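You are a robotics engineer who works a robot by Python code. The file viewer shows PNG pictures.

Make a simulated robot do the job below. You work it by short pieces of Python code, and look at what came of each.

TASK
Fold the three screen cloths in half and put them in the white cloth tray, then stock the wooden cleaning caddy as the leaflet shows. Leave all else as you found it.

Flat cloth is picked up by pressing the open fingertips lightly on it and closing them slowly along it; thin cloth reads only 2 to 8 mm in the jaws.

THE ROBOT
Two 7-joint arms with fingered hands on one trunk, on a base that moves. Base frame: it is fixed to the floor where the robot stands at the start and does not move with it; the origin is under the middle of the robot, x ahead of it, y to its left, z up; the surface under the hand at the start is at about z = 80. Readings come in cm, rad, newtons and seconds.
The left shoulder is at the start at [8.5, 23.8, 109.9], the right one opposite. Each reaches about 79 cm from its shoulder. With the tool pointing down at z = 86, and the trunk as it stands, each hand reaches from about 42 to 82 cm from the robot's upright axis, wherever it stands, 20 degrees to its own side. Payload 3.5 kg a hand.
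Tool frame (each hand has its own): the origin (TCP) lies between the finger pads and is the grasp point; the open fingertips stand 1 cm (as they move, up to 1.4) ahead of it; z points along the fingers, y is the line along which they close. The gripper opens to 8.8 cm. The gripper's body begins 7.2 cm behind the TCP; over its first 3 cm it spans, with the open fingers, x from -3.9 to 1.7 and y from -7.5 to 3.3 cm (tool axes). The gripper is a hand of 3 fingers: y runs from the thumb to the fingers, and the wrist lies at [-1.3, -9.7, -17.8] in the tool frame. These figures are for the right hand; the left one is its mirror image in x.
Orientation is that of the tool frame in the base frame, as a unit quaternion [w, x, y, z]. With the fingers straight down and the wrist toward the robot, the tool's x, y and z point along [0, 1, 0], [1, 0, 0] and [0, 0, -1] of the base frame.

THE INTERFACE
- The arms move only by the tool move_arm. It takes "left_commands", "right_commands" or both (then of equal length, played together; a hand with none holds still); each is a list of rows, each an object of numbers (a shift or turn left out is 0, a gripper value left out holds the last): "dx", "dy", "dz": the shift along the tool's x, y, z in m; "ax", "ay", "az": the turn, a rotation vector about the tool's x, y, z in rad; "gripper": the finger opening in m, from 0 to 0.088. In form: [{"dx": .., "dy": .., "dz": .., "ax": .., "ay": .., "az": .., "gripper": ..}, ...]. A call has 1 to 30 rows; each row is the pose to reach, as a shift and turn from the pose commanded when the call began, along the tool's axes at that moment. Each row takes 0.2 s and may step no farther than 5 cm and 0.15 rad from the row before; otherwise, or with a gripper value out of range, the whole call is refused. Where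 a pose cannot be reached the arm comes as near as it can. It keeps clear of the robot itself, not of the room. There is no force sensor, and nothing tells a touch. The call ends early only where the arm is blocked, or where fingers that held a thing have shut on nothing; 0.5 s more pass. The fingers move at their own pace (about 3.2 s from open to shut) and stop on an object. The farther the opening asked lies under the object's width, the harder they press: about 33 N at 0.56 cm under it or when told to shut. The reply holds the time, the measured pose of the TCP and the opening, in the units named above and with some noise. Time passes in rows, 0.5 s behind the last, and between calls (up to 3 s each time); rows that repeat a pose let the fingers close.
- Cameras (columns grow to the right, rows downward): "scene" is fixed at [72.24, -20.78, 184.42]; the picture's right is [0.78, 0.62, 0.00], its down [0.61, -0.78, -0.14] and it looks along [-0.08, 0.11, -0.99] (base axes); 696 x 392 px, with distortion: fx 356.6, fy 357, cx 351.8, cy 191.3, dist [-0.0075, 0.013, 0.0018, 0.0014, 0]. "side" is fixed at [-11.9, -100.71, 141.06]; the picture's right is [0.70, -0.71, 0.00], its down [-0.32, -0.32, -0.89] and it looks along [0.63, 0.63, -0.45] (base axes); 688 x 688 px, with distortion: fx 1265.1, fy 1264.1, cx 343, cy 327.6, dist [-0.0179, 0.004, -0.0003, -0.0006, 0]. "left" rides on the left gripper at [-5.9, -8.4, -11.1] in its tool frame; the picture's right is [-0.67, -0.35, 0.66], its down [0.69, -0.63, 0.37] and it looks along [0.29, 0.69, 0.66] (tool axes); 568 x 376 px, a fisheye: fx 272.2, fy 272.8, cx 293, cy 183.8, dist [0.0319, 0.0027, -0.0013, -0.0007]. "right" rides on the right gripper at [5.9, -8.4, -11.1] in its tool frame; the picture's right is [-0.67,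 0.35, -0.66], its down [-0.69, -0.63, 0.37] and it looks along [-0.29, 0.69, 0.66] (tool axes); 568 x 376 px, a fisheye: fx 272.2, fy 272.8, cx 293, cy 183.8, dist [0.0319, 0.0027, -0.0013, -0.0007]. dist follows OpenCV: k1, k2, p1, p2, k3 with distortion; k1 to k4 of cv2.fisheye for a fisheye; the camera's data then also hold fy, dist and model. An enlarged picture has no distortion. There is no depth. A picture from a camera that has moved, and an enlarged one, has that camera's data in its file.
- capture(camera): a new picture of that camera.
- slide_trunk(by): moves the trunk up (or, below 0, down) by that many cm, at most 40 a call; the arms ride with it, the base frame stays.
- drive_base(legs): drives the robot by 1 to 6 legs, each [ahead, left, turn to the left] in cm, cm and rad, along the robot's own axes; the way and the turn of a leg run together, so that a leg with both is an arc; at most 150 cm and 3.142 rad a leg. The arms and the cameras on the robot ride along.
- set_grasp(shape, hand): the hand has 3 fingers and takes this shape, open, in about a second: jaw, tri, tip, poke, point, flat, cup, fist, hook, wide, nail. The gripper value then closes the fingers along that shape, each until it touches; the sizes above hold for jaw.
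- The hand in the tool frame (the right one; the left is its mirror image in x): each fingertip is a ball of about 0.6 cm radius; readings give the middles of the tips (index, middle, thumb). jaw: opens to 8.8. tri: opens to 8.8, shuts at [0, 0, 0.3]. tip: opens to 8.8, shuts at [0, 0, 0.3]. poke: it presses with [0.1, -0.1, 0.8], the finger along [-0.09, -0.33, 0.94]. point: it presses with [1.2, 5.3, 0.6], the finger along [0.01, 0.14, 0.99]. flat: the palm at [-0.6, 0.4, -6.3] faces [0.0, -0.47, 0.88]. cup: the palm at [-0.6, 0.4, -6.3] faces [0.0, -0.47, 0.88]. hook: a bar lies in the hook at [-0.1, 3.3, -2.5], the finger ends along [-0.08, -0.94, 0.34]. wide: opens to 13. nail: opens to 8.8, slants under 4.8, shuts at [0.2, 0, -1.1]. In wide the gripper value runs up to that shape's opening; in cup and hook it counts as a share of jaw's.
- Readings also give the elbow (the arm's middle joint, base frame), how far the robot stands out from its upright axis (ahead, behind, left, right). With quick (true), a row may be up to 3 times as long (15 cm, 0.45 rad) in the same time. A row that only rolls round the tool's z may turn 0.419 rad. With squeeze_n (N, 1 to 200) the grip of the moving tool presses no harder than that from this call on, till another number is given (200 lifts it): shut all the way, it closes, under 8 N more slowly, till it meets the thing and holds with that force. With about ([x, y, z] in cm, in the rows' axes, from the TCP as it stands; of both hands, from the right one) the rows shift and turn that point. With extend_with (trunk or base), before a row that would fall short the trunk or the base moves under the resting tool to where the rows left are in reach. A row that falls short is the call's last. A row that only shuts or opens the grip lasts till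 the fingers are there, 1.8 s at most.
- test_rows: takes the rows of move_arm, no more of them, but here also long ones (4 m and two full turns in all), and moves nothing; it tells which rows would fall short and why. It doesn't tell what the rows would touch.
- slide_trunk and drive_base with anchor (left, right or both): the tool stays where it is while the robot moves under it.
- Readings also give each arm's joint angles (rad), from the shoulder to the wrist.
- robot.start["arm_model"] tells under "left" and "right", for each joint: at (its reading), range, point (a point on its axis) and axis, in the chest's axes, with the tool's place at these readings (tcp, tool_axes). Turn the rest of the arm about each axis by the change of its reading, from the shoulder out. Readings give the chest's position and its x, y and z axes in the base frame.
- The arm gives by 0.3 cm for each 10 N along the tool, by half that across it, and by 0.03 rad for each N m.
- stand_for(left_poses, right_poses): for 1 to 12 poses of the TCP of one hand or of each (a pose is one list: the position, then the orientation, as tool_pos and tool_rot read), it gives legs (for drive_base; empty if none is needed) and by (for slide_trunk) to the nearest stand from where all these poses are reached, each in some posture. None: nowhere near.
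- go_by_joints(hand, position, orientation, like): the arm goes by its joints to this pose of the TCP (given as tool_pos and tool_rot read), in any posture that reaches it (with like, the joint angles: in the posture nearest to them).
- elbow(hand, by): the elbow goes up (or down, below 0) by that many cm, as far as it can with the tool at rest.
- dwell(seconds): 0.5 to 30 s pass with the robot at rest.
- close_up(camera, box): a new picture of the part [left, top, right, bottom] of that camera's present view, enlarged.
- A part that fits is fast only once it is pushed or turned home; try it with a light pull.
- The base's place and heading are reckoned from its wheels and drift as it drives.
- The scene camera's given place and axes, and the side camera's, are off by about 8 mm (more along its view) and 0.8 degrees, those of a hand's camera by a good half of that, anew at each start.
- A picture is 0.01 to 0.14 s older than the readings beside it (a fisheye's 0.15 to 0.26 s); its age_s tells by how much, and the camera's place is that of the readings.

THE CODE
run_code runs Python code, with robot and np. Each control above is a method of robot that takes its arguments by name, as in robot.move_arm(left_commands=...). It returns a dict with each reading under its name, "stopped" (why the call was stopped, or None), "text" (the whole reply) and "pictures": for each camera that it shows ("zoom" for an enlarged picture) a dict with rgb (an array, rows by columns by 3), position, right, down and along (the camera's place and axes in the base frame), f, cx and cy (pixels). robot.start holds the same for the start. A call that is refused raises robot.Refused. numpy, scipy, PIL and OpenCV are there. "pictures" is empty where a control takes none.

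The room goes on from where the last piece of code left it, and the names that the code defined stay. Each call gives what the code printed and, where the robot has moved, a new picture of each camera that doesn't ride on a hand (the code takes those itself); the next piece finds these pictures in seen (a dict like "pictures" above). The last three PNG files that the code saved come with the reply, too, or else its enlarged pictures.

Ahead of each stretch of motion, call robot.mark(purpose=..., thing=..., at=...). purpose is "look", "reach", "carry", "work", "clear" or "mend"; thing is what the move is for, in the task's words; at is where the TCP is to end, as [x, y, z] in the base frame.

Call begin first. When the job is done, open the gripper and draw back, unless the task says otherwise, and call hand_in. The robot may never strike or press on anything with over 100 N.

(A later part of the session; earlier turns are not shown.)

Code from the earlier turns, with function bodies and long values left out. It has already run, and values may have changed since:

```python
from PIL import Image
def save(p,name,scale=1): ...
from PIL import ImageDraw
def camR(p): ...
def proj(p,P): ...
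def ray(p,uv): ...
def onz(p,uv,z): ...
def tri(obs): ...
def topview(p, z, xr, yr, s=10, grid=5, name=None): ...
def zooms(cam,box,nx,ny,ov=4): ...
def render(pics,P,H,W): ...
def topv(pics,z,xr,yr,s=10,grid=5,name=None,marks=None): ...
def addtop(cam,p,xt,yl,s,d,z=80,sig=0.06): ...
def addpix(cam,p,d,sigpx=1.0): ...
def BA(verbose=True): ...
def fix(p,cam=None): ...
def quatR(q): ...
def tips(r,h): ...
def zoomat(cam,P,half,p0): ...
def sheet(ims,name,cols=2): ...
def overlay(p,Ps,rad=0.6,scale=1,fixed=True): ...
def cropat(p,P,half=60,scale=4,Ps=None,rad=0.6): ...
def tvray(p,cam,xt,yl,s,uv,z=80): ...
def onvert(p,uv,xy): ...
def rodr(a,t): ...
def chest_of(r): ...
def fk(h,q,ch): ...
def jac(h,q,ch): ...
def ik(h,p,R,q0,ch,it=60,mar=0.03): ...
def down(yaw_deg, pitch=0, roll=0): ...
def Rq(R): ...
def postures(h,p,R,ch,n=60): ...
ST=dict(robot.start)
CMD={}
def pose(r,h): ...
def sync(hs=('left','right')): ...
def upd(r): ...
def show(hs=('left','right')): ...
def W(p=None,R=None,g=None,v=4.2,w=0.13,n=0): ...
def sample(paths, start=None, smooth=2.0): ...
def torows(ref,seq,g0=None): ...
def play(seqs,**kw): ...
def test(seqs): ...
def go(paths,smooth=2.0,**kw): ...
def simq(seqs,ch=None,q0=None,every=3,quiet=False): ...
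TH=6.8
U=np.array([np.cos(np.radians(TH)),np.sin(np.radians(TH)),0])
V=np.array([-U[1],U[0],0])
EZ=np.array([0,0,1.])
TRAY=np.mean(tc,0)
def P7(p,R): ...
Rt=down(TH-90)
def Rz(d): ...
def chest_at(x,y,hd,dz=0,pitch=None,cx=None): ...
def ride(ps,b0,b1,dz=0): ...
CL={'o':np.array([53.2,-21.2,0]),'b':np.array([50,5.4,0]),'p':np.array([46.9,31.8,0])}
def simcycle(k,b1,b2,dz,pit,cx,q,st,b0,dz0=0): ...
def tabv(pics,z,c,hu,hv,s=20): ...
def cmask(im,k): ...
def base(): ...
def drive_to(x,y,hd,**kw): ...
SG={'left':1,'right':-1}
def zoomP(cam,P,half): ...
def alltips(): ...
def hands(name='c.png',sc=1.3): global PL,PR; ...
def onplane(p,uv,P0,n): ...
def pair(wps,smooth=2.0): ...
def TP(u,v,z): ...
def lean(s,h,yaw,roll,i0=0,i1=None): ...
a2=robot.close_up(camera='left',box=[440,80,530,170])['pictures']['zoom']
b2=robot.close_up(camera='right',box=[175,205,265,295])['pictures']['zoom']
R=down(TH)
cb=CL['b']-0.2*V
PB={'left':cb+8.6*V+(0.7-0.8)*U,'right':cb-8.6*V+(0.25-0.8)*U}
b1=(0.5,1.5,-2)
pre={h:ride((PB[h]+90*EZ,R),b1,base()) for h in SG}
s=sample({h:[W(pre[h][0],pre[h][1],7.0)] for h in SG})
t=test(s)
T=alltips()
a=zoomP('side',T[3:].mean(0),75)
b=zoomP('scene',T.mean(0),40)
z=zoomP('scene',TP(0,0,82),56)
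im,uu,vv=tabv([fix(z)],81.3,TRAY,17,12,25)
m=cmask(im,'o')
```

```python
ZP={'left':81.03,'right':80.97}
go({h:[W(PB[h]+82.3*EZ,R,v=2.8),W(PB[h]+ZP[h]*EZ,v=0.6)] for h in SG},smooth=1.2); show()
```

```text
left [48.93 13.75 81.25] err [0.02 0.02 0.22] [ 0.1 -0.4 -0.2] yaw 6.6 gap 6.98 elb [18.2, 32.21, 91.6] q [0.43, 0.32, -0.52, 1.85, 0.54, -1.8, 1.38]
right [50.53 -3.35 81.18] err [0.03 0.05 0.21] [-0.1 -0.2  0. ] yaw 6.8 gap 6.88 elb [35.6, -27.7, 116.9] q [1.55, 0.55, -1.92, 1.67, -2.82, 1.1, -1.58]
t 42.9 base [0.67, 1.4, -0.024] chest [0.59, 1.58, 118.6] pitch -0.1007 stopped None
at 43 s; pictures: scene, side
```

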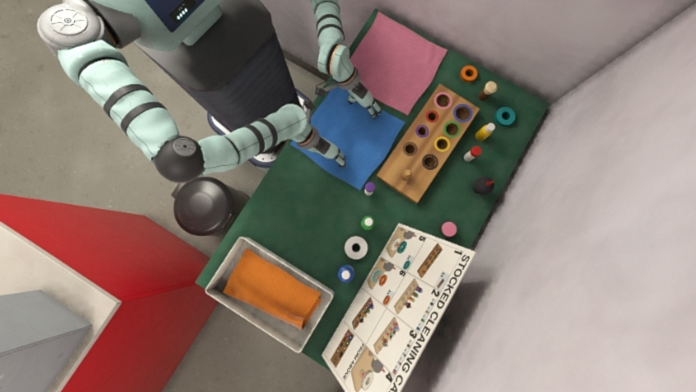

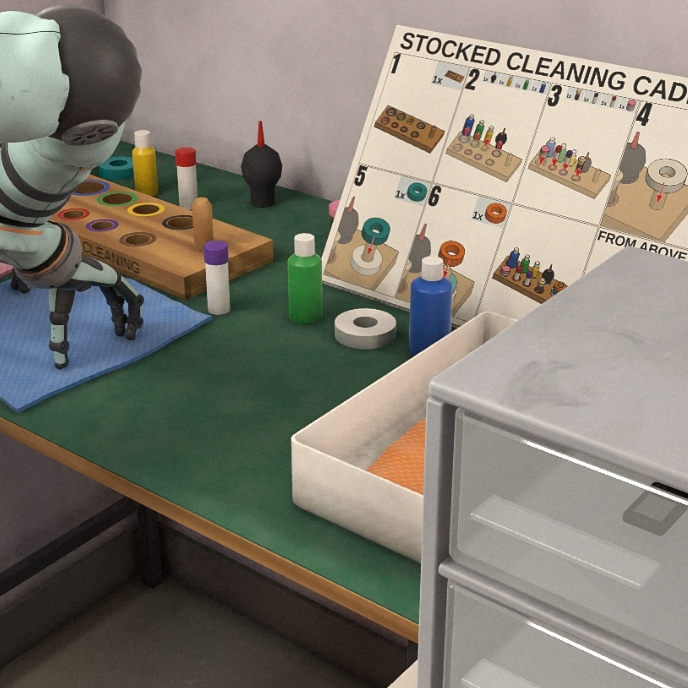

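```python
robot.mark(purpose='work',thing='fold the blue screen cloth',at=[float(x) for x in PB['left']+96.5*EZ])
go({h:[W(g=0,n=16),W(n=1)] for h in SG},smooth=0); show()
if min(ST['left_finger_gap'],ST['right_finger_gap'])>0.3:
    go({h:[W(CMD[h][0]+2.5*EZ,v=1.0),W(CMD[h][0]+15.7*EZ,v=2.4)] for h in SG}); show()
T=alltips()
a=zoomP('side',T.mean(0)-5*EZ-4*V,150); save(a,'a.png',1.3)
b=zoomP('scene',T.mean(0)-5*EZ,55); save(b,'b.png',1.5)
hands()
```

```text
left [48.95 13.8  81.21] err [0.04 0.07 0.18] [ 0.2 -0.3  0. ] yaw 6.8 gap 0.8 elb [18.1, 32.2, 91.6] q [0.43, 0.32, -0.52, 1.85, 0.54, -1.8, 1.38]
right [50.62 -3.38 81.15] err [0.12 0.02 0.18] [-0.1 -0.3 -0.2] yaw 6.6 gap 0.74 elb [35.6, -27.7, 116.9] q [1.55, 0.55, -1.92, 1.67, -2.83, 1.1, -1.58]
t 53.3 base [0.67, 1.4, -0.024] chest [0.69, 1.59, 118.59] pitch -0.1017 stopped None
left [48.99 13.76 96.69] err [ 0.08  0.03 -0.04] [ 0.1 -0.1 -0.2] yaw 6.6 gap 0.61 elb [24.2, 27.9, 94.4] q [0.65, 0.2, -0.3, 2.08, 1.06, -2.58, 1.66]
right [50.59 -3.4  96.68] err [0.09 0.   0.01] [-0.2 -0.  -0.2] yaw 6.6 gap 0.58 elb [34.0, -30.1, 128.3] q [1.87, 0.74, -1.83, 1.91, -2.49, 1.19, -1.77]
t 55.8 base [0.67, 1.4, -0.024] chest [0.81, 1.57, 118.58] pitch -0.1028 stopped None
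at 57 s; pictures: scene, side, a.png, b.png, c.png
```

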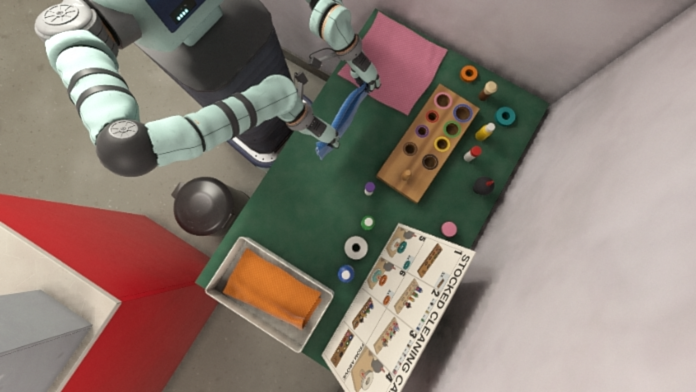

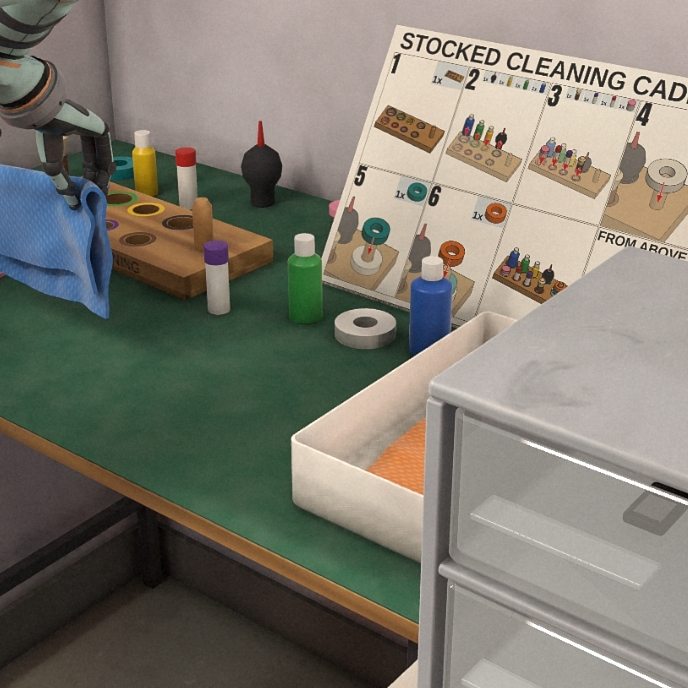

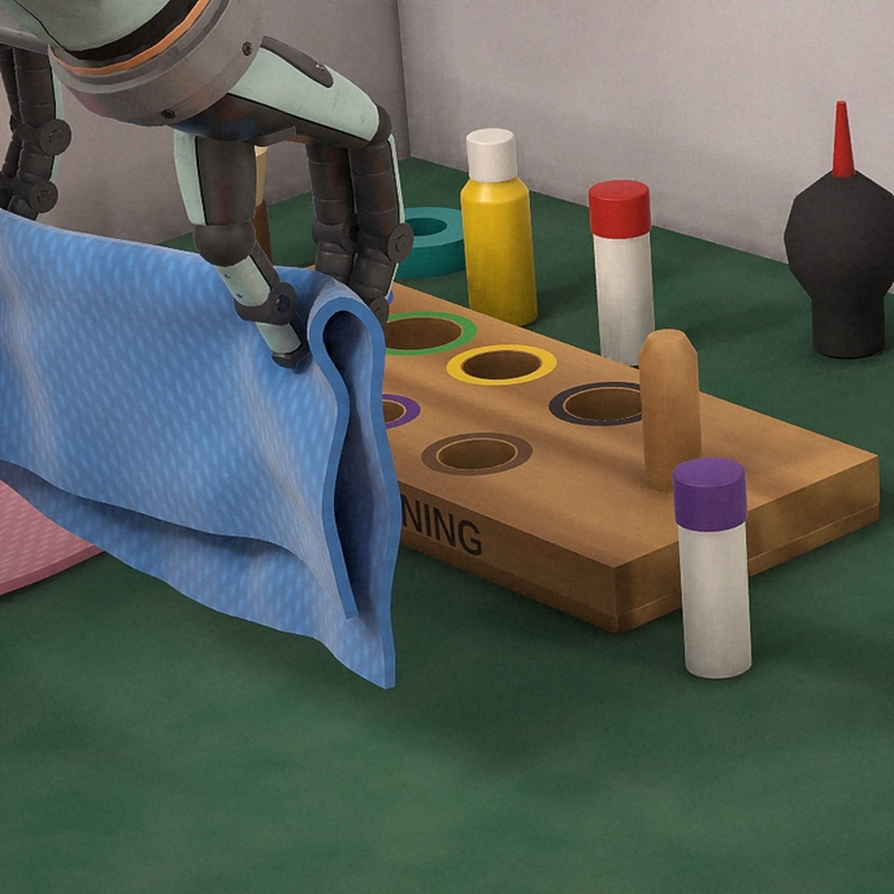

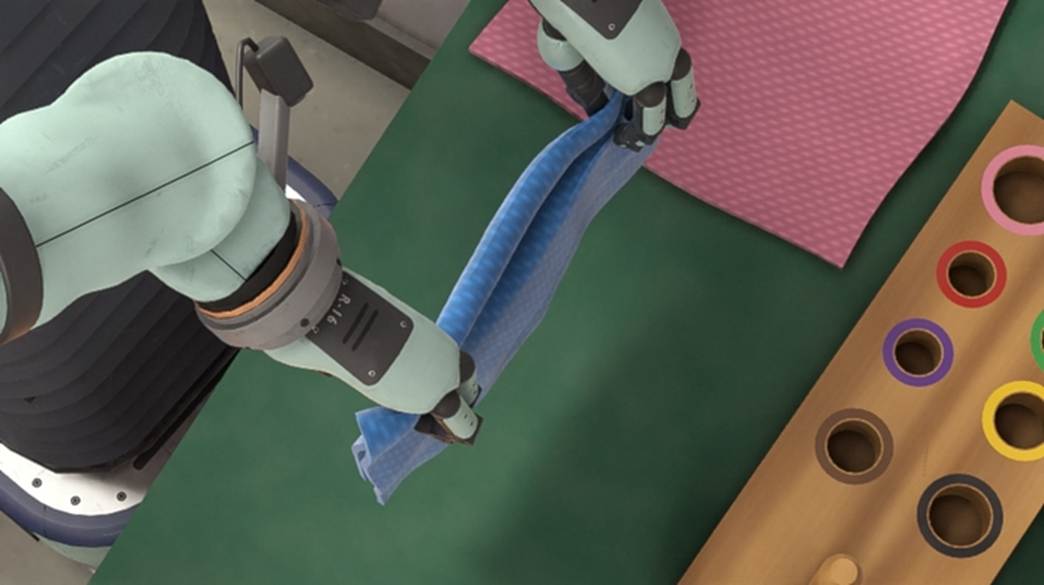

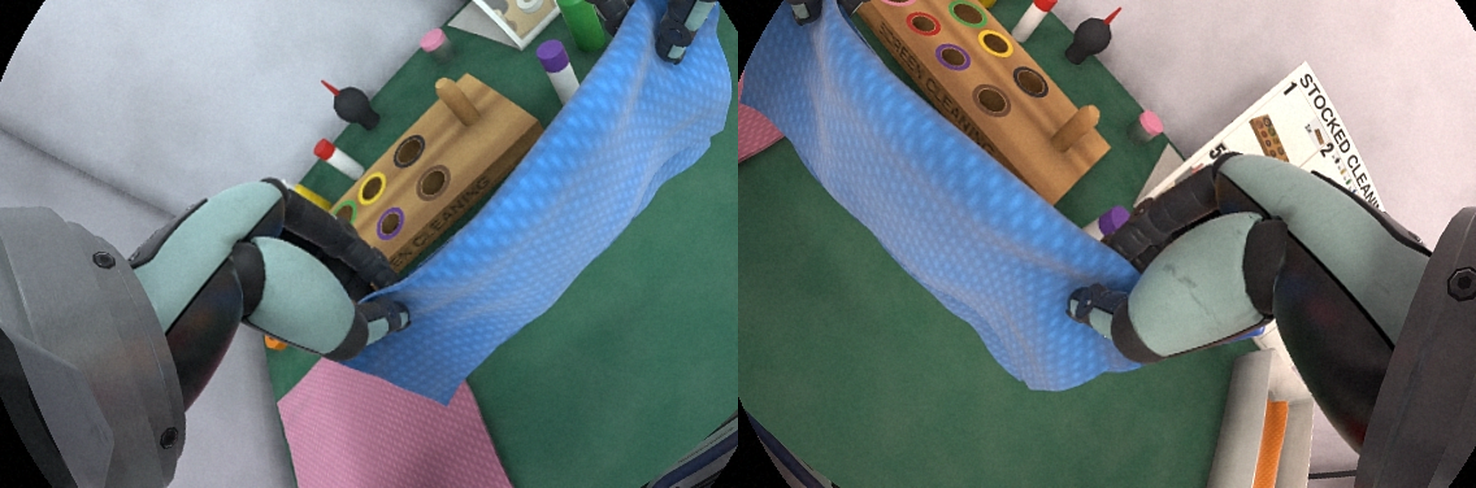

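```python
fa=fix(a)
for uv,v in [((352,617),-12.3),((391,687),-12.3)]:
    X=onplane(fa,np.array(uv)/1.3,cb+v*V,V); print('u',((X-cb)@U).round(2),'z',X[2].round(2))
robot.mark(purpose='carry',thing='blue screen cloth to the white cloth tray',at=[float(x) for x in TP(8.6,-3,84)])
b2=(14.5,-2.5,-53)
print({h:ride(CMD[h],base(),b2)[0].round(1) for h in SG})
```

```text
u -2.8 z 88.89
u -1.48 z 85.86
{'left': array([ 54.1, -32.7,  96.7]), 'right': array([ 41.7, -44.5,  96.7])}
at 57 s; pictures: none, as the robot has not moved
```

```python
fb=fix(b)
for ua,ub in [((352,617),(355,452)),((391,687),(383,503))]:
    X,e=tri([(fa,np.array(ua)/1.3),(fb,np.array(ub)/1.5)]); print('u',((X-cb)@U).round(2),'v',((X-cb)@V).round(2),'z',X[2].round(2),e)
def vertv(pics,c,n_u,hv=16,zr=(83,101),s=30,name=None):
    H=int((zr[1]-zr[0])*s); Wd=int(2*hv*s); vv,zz_=np.meshgrid(hv-np.arange(Wd)/s,zr[1]-np.arange(H)/s)
    P=np.array([c[0],c[1],0])+n_u*U+vv.reshape(-1,1)*V+zz_.reshape(-1,1)*EZ
    im=Image.fromarray(render(pics,P,H,Wd)); d=ImageDraw.Draw(im,'RGBA')
    for z in range(zr[0],zr[1]): d.line([(0,(zr[1]-z)*s),(Wd,(zr[1]-z)*s)],fill=(255,255,255,50)); d.text((2,(zr[1]-z)*s),str(z))
    return im
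z=zoomP('scene',cb+90*EZ,50)
sheet([vertv([fix(PL)],cb,-2.5),vertv([fix(PR)],cb,-2.5),vertv([fix(z)],cb,-0.5),vertv([fa],cb,-2)],'a.png')
```

```text
u -2.88 v -11.31 z 88.81 [np.float64(0.7276985288485052), np.float64(0.7276985288485093)]
u -1.28 v -11.87 z 85.68 [np.float64(0.12666908484359135), np.float64(0.12666908484357575)]
at 59 s; pictures: a.png
```

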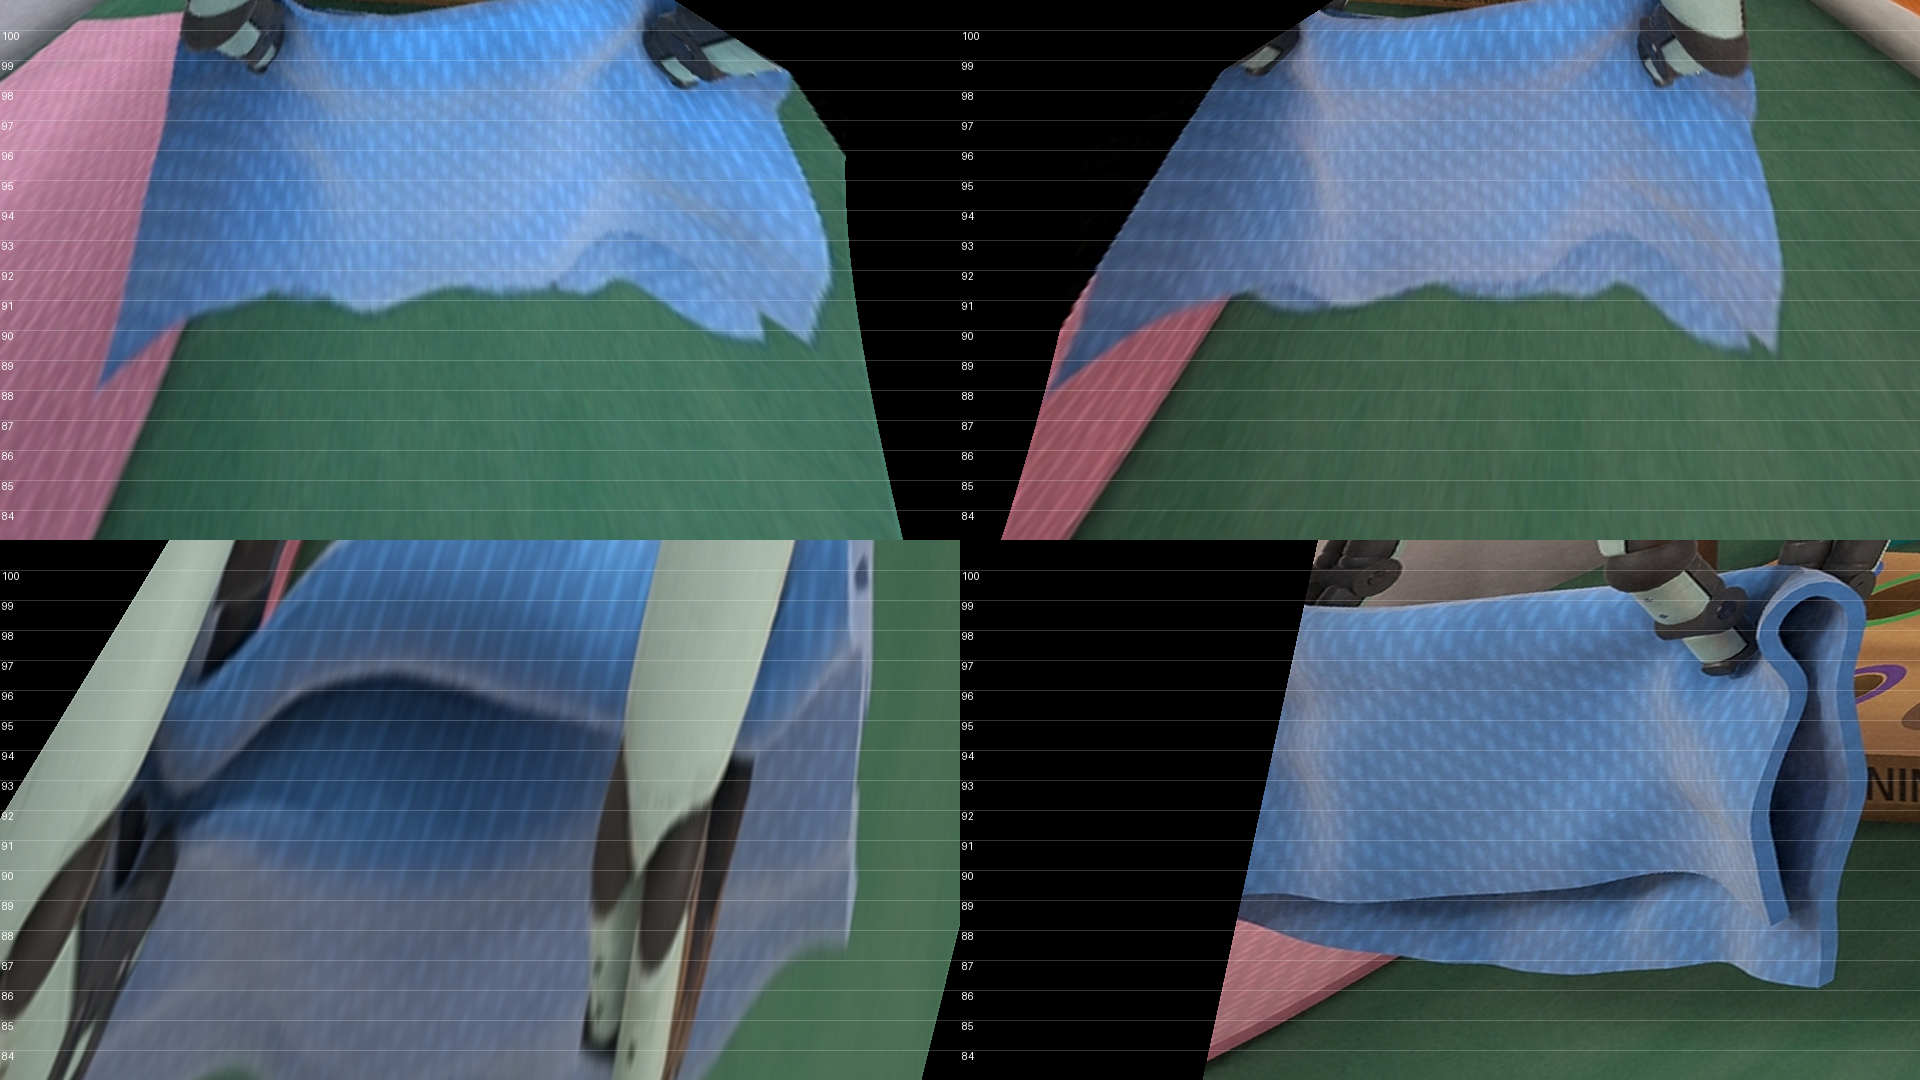

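```python
drive_to(*b2); show()
wps=[W(TP(-4,12,97),Rt,v=3.2),W(TP(-3,11.3,93.8),v=2),W(TP(-0.8,4,91),v=2),W(TP(0.2,0,86.5),v=2),W(TP(0.2,-3.6,84.8),v=1.4)]
s=pair(wps); s=lean(s,'right',8,5,2,16); s=lean(s,'left',2,3,2,16)
t=test(s); print(len(s['left']),t[:300]); simq(s,every=7)
T=alltips(); b=zoomP('scene',T.mean(0),45); overlay(b,T,scale=1.6).save('b.png')
```

```text
left [ 53.59 -33.1   96.67] err [0. 0. 0.] [0. 0. 0.] yaw -45.3 gap 0.58 elb [49.5, -4.8, 94.4] q [0.65, 0.2, -0.3, 2.08, 1.06, -2.58, 1.66]
right [ 41.08 -44.85  96.62] err [0. 0. 0.] [0. 0. 0.] yaw -45.3 gap 0.61 elb [9.8, -48.3, 128.3] q [1.87, 0.74, -1.83, 1.91, -2.49, 1.19, -1.76]
t 61.9 base [14.29, -2.24, -0.931] chest [14.37, -2.6, 118.58] pitch -0.1028 stopped None
19 every row is in reach
left fingertips at the last pose, as now bent (base frame): [[71.0, -47.3, 84.6], [72.2, -46.7, 84.8], [70.9, -45.7, 84.8]]
right fingertips at the last pose, as now bent (base frame): [[54.9, -48.6, 84.6], [53.9, -48.8, 84.5], [54.1, -47.3, 84.8]]
left 0 [ 54. -33.  97.] elb [51. -4. 95.] q [ 0.65  0.25 -0.3   2.06  1.07 -2.51  1.6 ] mar 0.35 
left 7 [ 66. -32.  94.] elb [58.  1. 98.] q [ 0.64  0.55 -0.08  1.71  1.31 -1.82  0.45] mar 0.80 
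left 14 [ 71. -42.  87.] elb [ 56.  -8. 101.] q [ 0.9   0.38 -0.17  1.04  1.01 -1.35  0.06] mar 0.79 
left 18 [ 71. -46.  85.] elb [ 55. -12. 105.] q [ 1.07  0.32 -0.19  0.66  0.97 -1.12 -0.12] mar 0.62 
right 0 [ 41. -44.  97.] elb [ 11. -48. 128.] q [ 1.87  0.71 -1.83  1.89 -2.49  1.22 -1.74] mar 0.37 
right 7 [ 49. -34.  94.] elb [ 24. -38. 125.] q [ 1.92  0.15 -1.77  1.46 -2.39  1.69 -1.4 ] mar 0.47 
right 14 [ 54. -44.  87.] elb [ 23. -39. 117.] q [ 1.67  0.13 -1.8   1.04 -2.44  1.34 -1.58] mar 0.42 
right 18 [ 54. -48.  85.] elb [ 23. -39. 114.] q [ 1.59  0.09 -1.79  0.84 -2.41  1.23 -1.68] mar 0.45
at 62 s; pictures: scene, side, b.png
```

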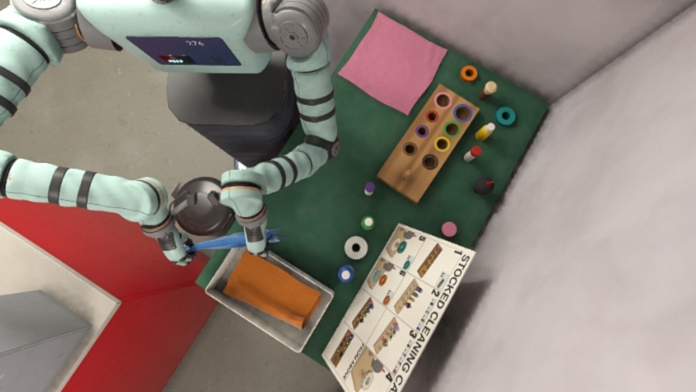

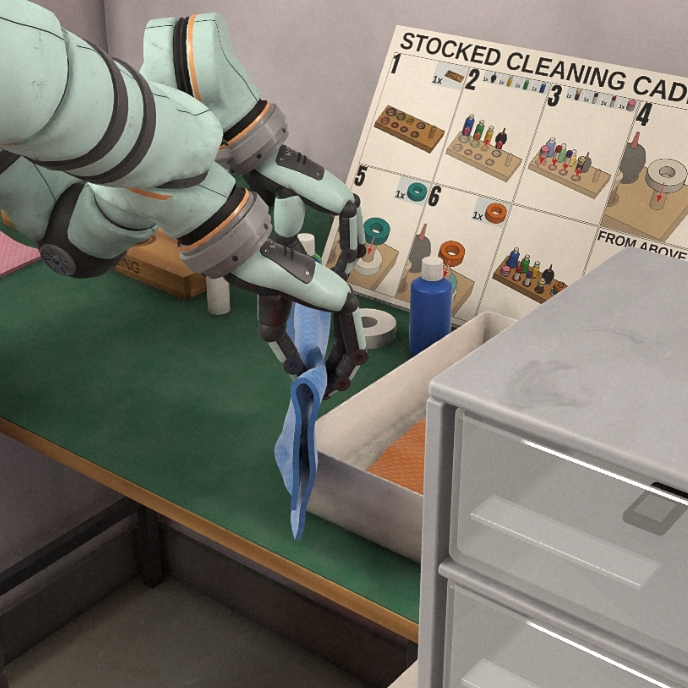

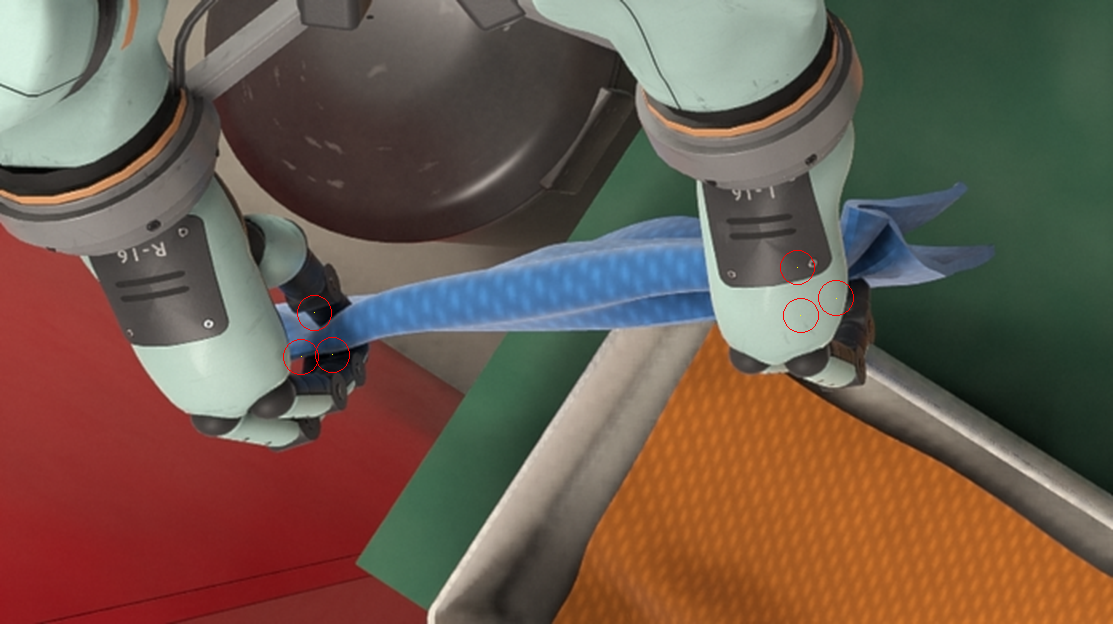

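```python
wps=[W(TP(-4,12,97.3),Rt,v=3.2),W(TP(-3,11.3,93.8),v=2),W(TP(-0.8,4,91),v=2),W(TP(0.1,0,86.5),v=2),W(TP(0.1,-4.0,84.8),v=1.3)]
s=pair(wps); s=lean(s,'right',8,5,2,16); s=lean(s,'left',2,3,2,16)
play(s); show()
b=zoomP('scene',TP(0,0,86),48); save(b,'b.png',1.6)
hands()
```

```text
left [ 71.18 -46.51  84.86] err [0.01 0.06 0.04] [-0.2  0.3  0.1] yaw -81.1 gap 0.51 elb [55.3, -11.8, 104.5] q [1.06, 0.32, -0.19, 0.7, 0.96, -1.15, -0.09]
right [ 54.09 -48.17  84.76] err [ 0.01 -0.   -0.02] [-0.3  0.1  0.3] yaw -74.9 gap 0.61 elb [22.7, -39.4, 115.1] q [1.61, 0.11, -1.81, 0.89, -2.4, 1.23, -1.66]
t 66.9 base [14.3, -2.24, -0.931] chest [14.52, -2.62, 118.52] pitch -0.1041 stopped None
at 67 s; pictures: scene, side, b.png, c.png
```

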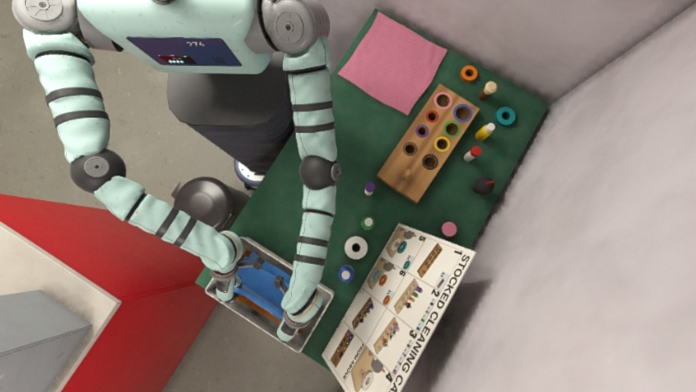

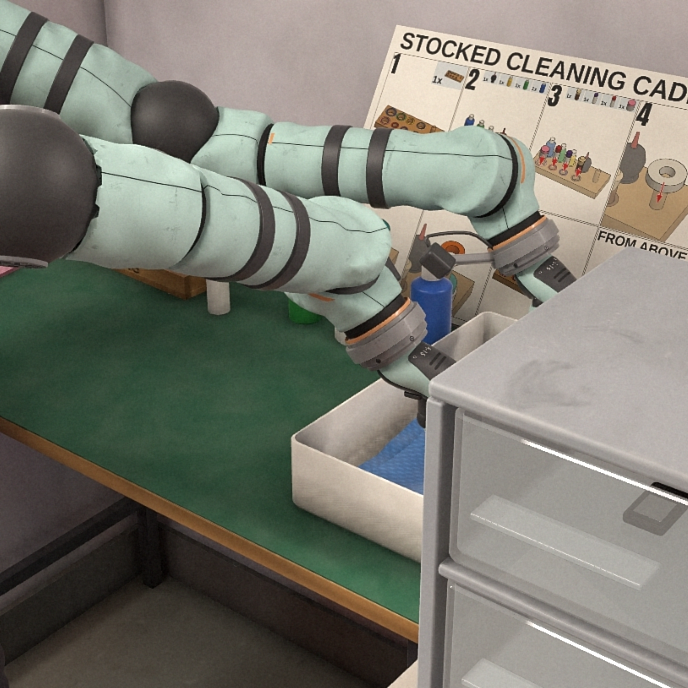

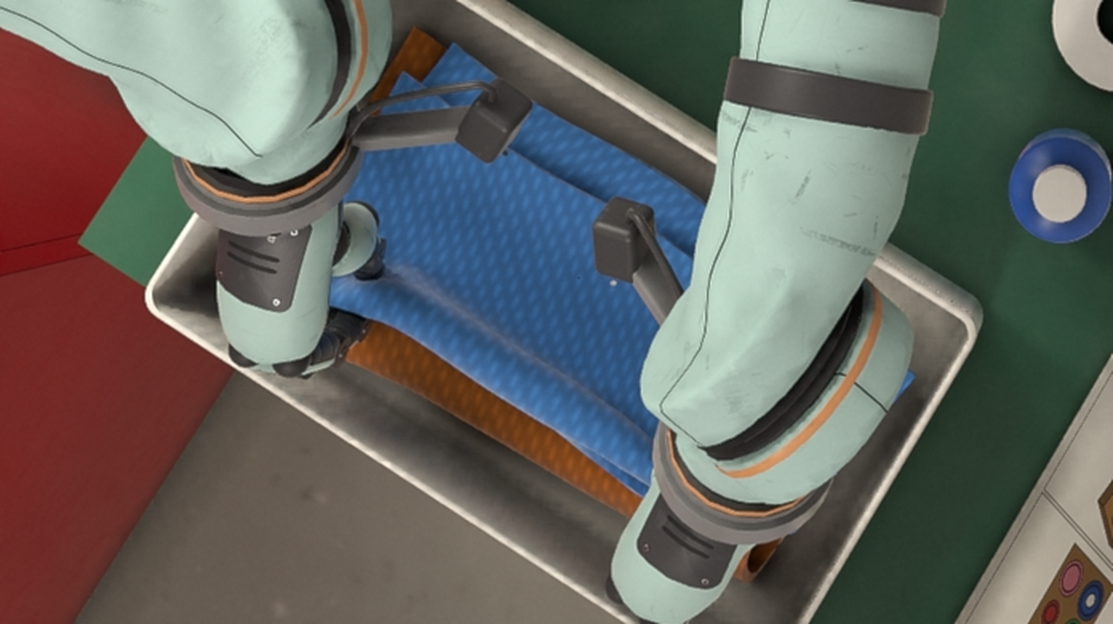

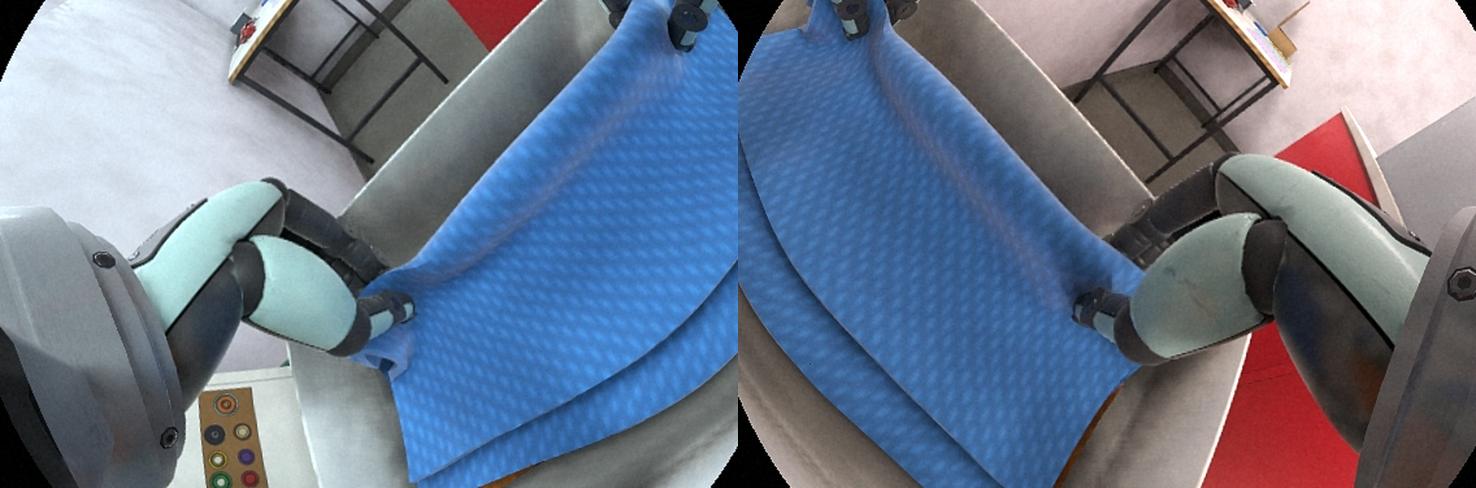

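```python
go({'left':[W(CMD['left'][0]+1.0*V-0.2*EZ,v=0.6)],'right':[W(CMD['right'][0]+1.7*V-0.3*EZ,v=0.6)]},smooth=1); show()
b=zoomP('scene',TP(0,0,86),48); save(b,'b.png',1.6)
hands()
```

```text
left [ 71.05 -45.49  84.69] err [-0.    0.09  0.07] [-0.1  0.3  0.1] yaw -81.1 gap 0.51 elb [55.4, -10.5, 103.3] q [1.0, 0.33, -0.18, 0.79, 0.96, -1.19, -0.05]
right [ 53.86 -46.52  84.51] err [-0.02 -0.04  0.03] [-0.3  0.1  0.3] yaw -74.9 gap 0.61 elb [22.8, -39.3, 115.4] q [1.62, 0.11, -1.83, 0.95, -2.43, 1.26, -1.6]
t 68.2 base [14.3, -2.24, -0.931] chest [14.51, -2.61, 118.52] pitch -0.104 stopped None
at 68 s; pictures: scene, side, b.png, c.png
```

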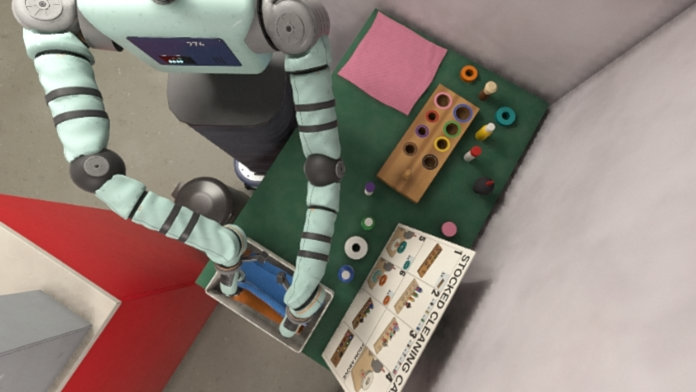

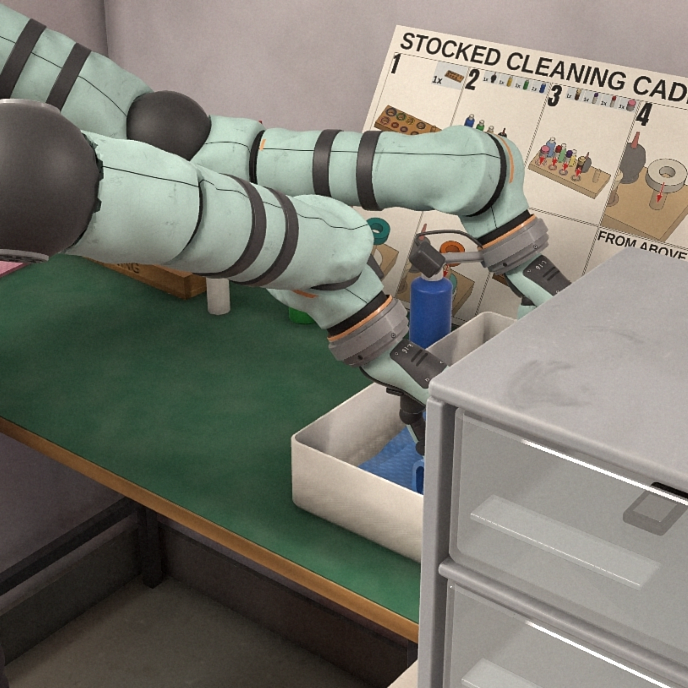

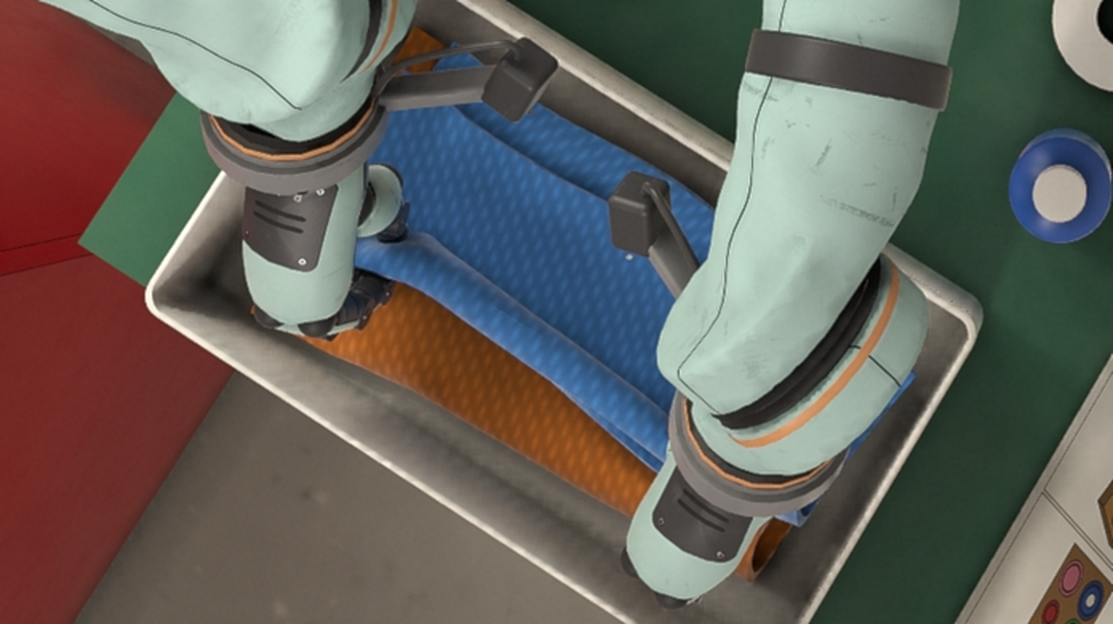

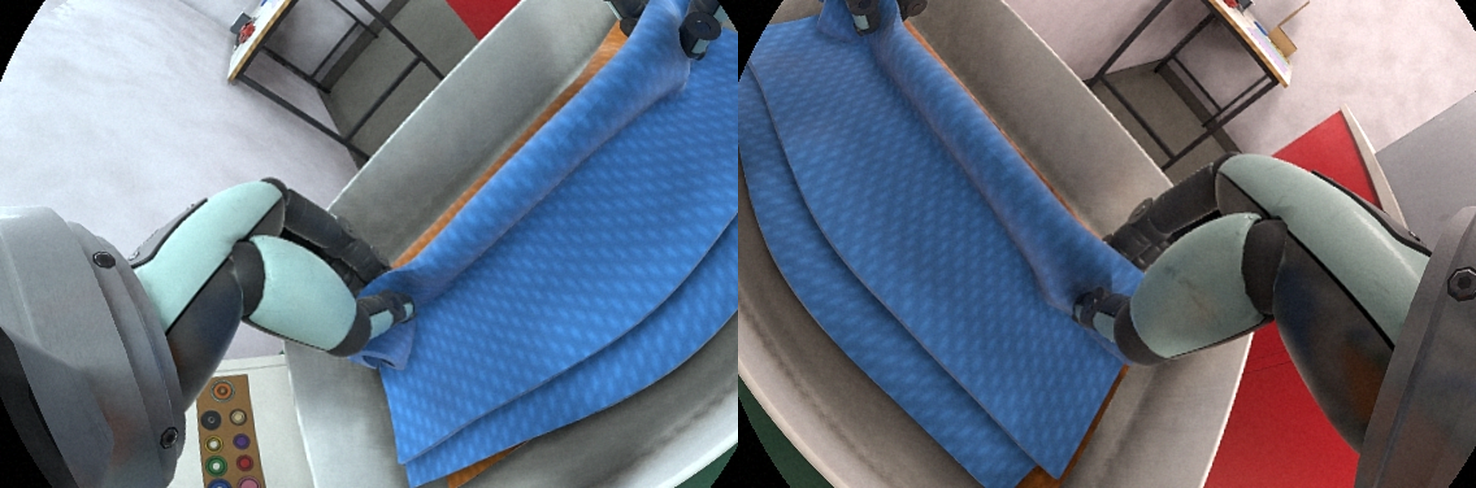

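```python
robot.mark(purpose='clear',thing='blue screen cloth',at=[float(x) for x in TP(6,2,96)])
p0={'left':CMD['left'][0]-1.0*V+0.2*EZ,'right':CMD['right'][0]-1.6*V+0.3*EZ}
go({h:[W(p0[h],v=0.8),W(g=1.4,n=1),W(p0[h]+0.3*EZ,g=3.0,n=4),W(p0[h]+4.5*EZ-0.7*V,g=3.6,v=1.3),W(p0[h]+12*EZ+3*V-2*U,g=5.0,v=3.5)] for h in SG},smooth=1.2); show()
b=zoomP('scene',TP(0,0,86),48); save(b,'b.png',1.6)
hands()
a=robot.close_up(camera='left',box=[310,70,568,376])['pictures']['zoom']; b=robot.close_up(camera='right',box=[0,70,270,376])['pictures']['zoom']
sheet([Image.fromarray(x['rgb']).resize((800,800),Image.LANCZOS) for x in (a,b)],'a.png')
```

```text
left [ 68.78 -43.72  96.93] err [-0.05  0.11  0.11] [-0.2  0.2  0.1] yaw -81.1 gap 4.86 elb [57.0, -9.3, 104.0] q [1.0, 0.39, -0.12, 1.23, 1.1, -1.69, 0.32]
right [ 51.65 -45.35  96.82] err [-0.08 -0.02  0.04] [-0.2 -0.1  0.3] yaw -74.9 gap 4.83 elb [20.1, -42.4, 125.2] q [1.87, 0.34, -1.76, 1.33, -2.36, 1.45, -1.62]
t 72.3 base [14.3, -2.24, -0.931] chest [14.5, -2.61, 118.59] pitch -0.1034 stopped None
at 72 s; pictures: scene, side, b.png, c.png, a.png
```

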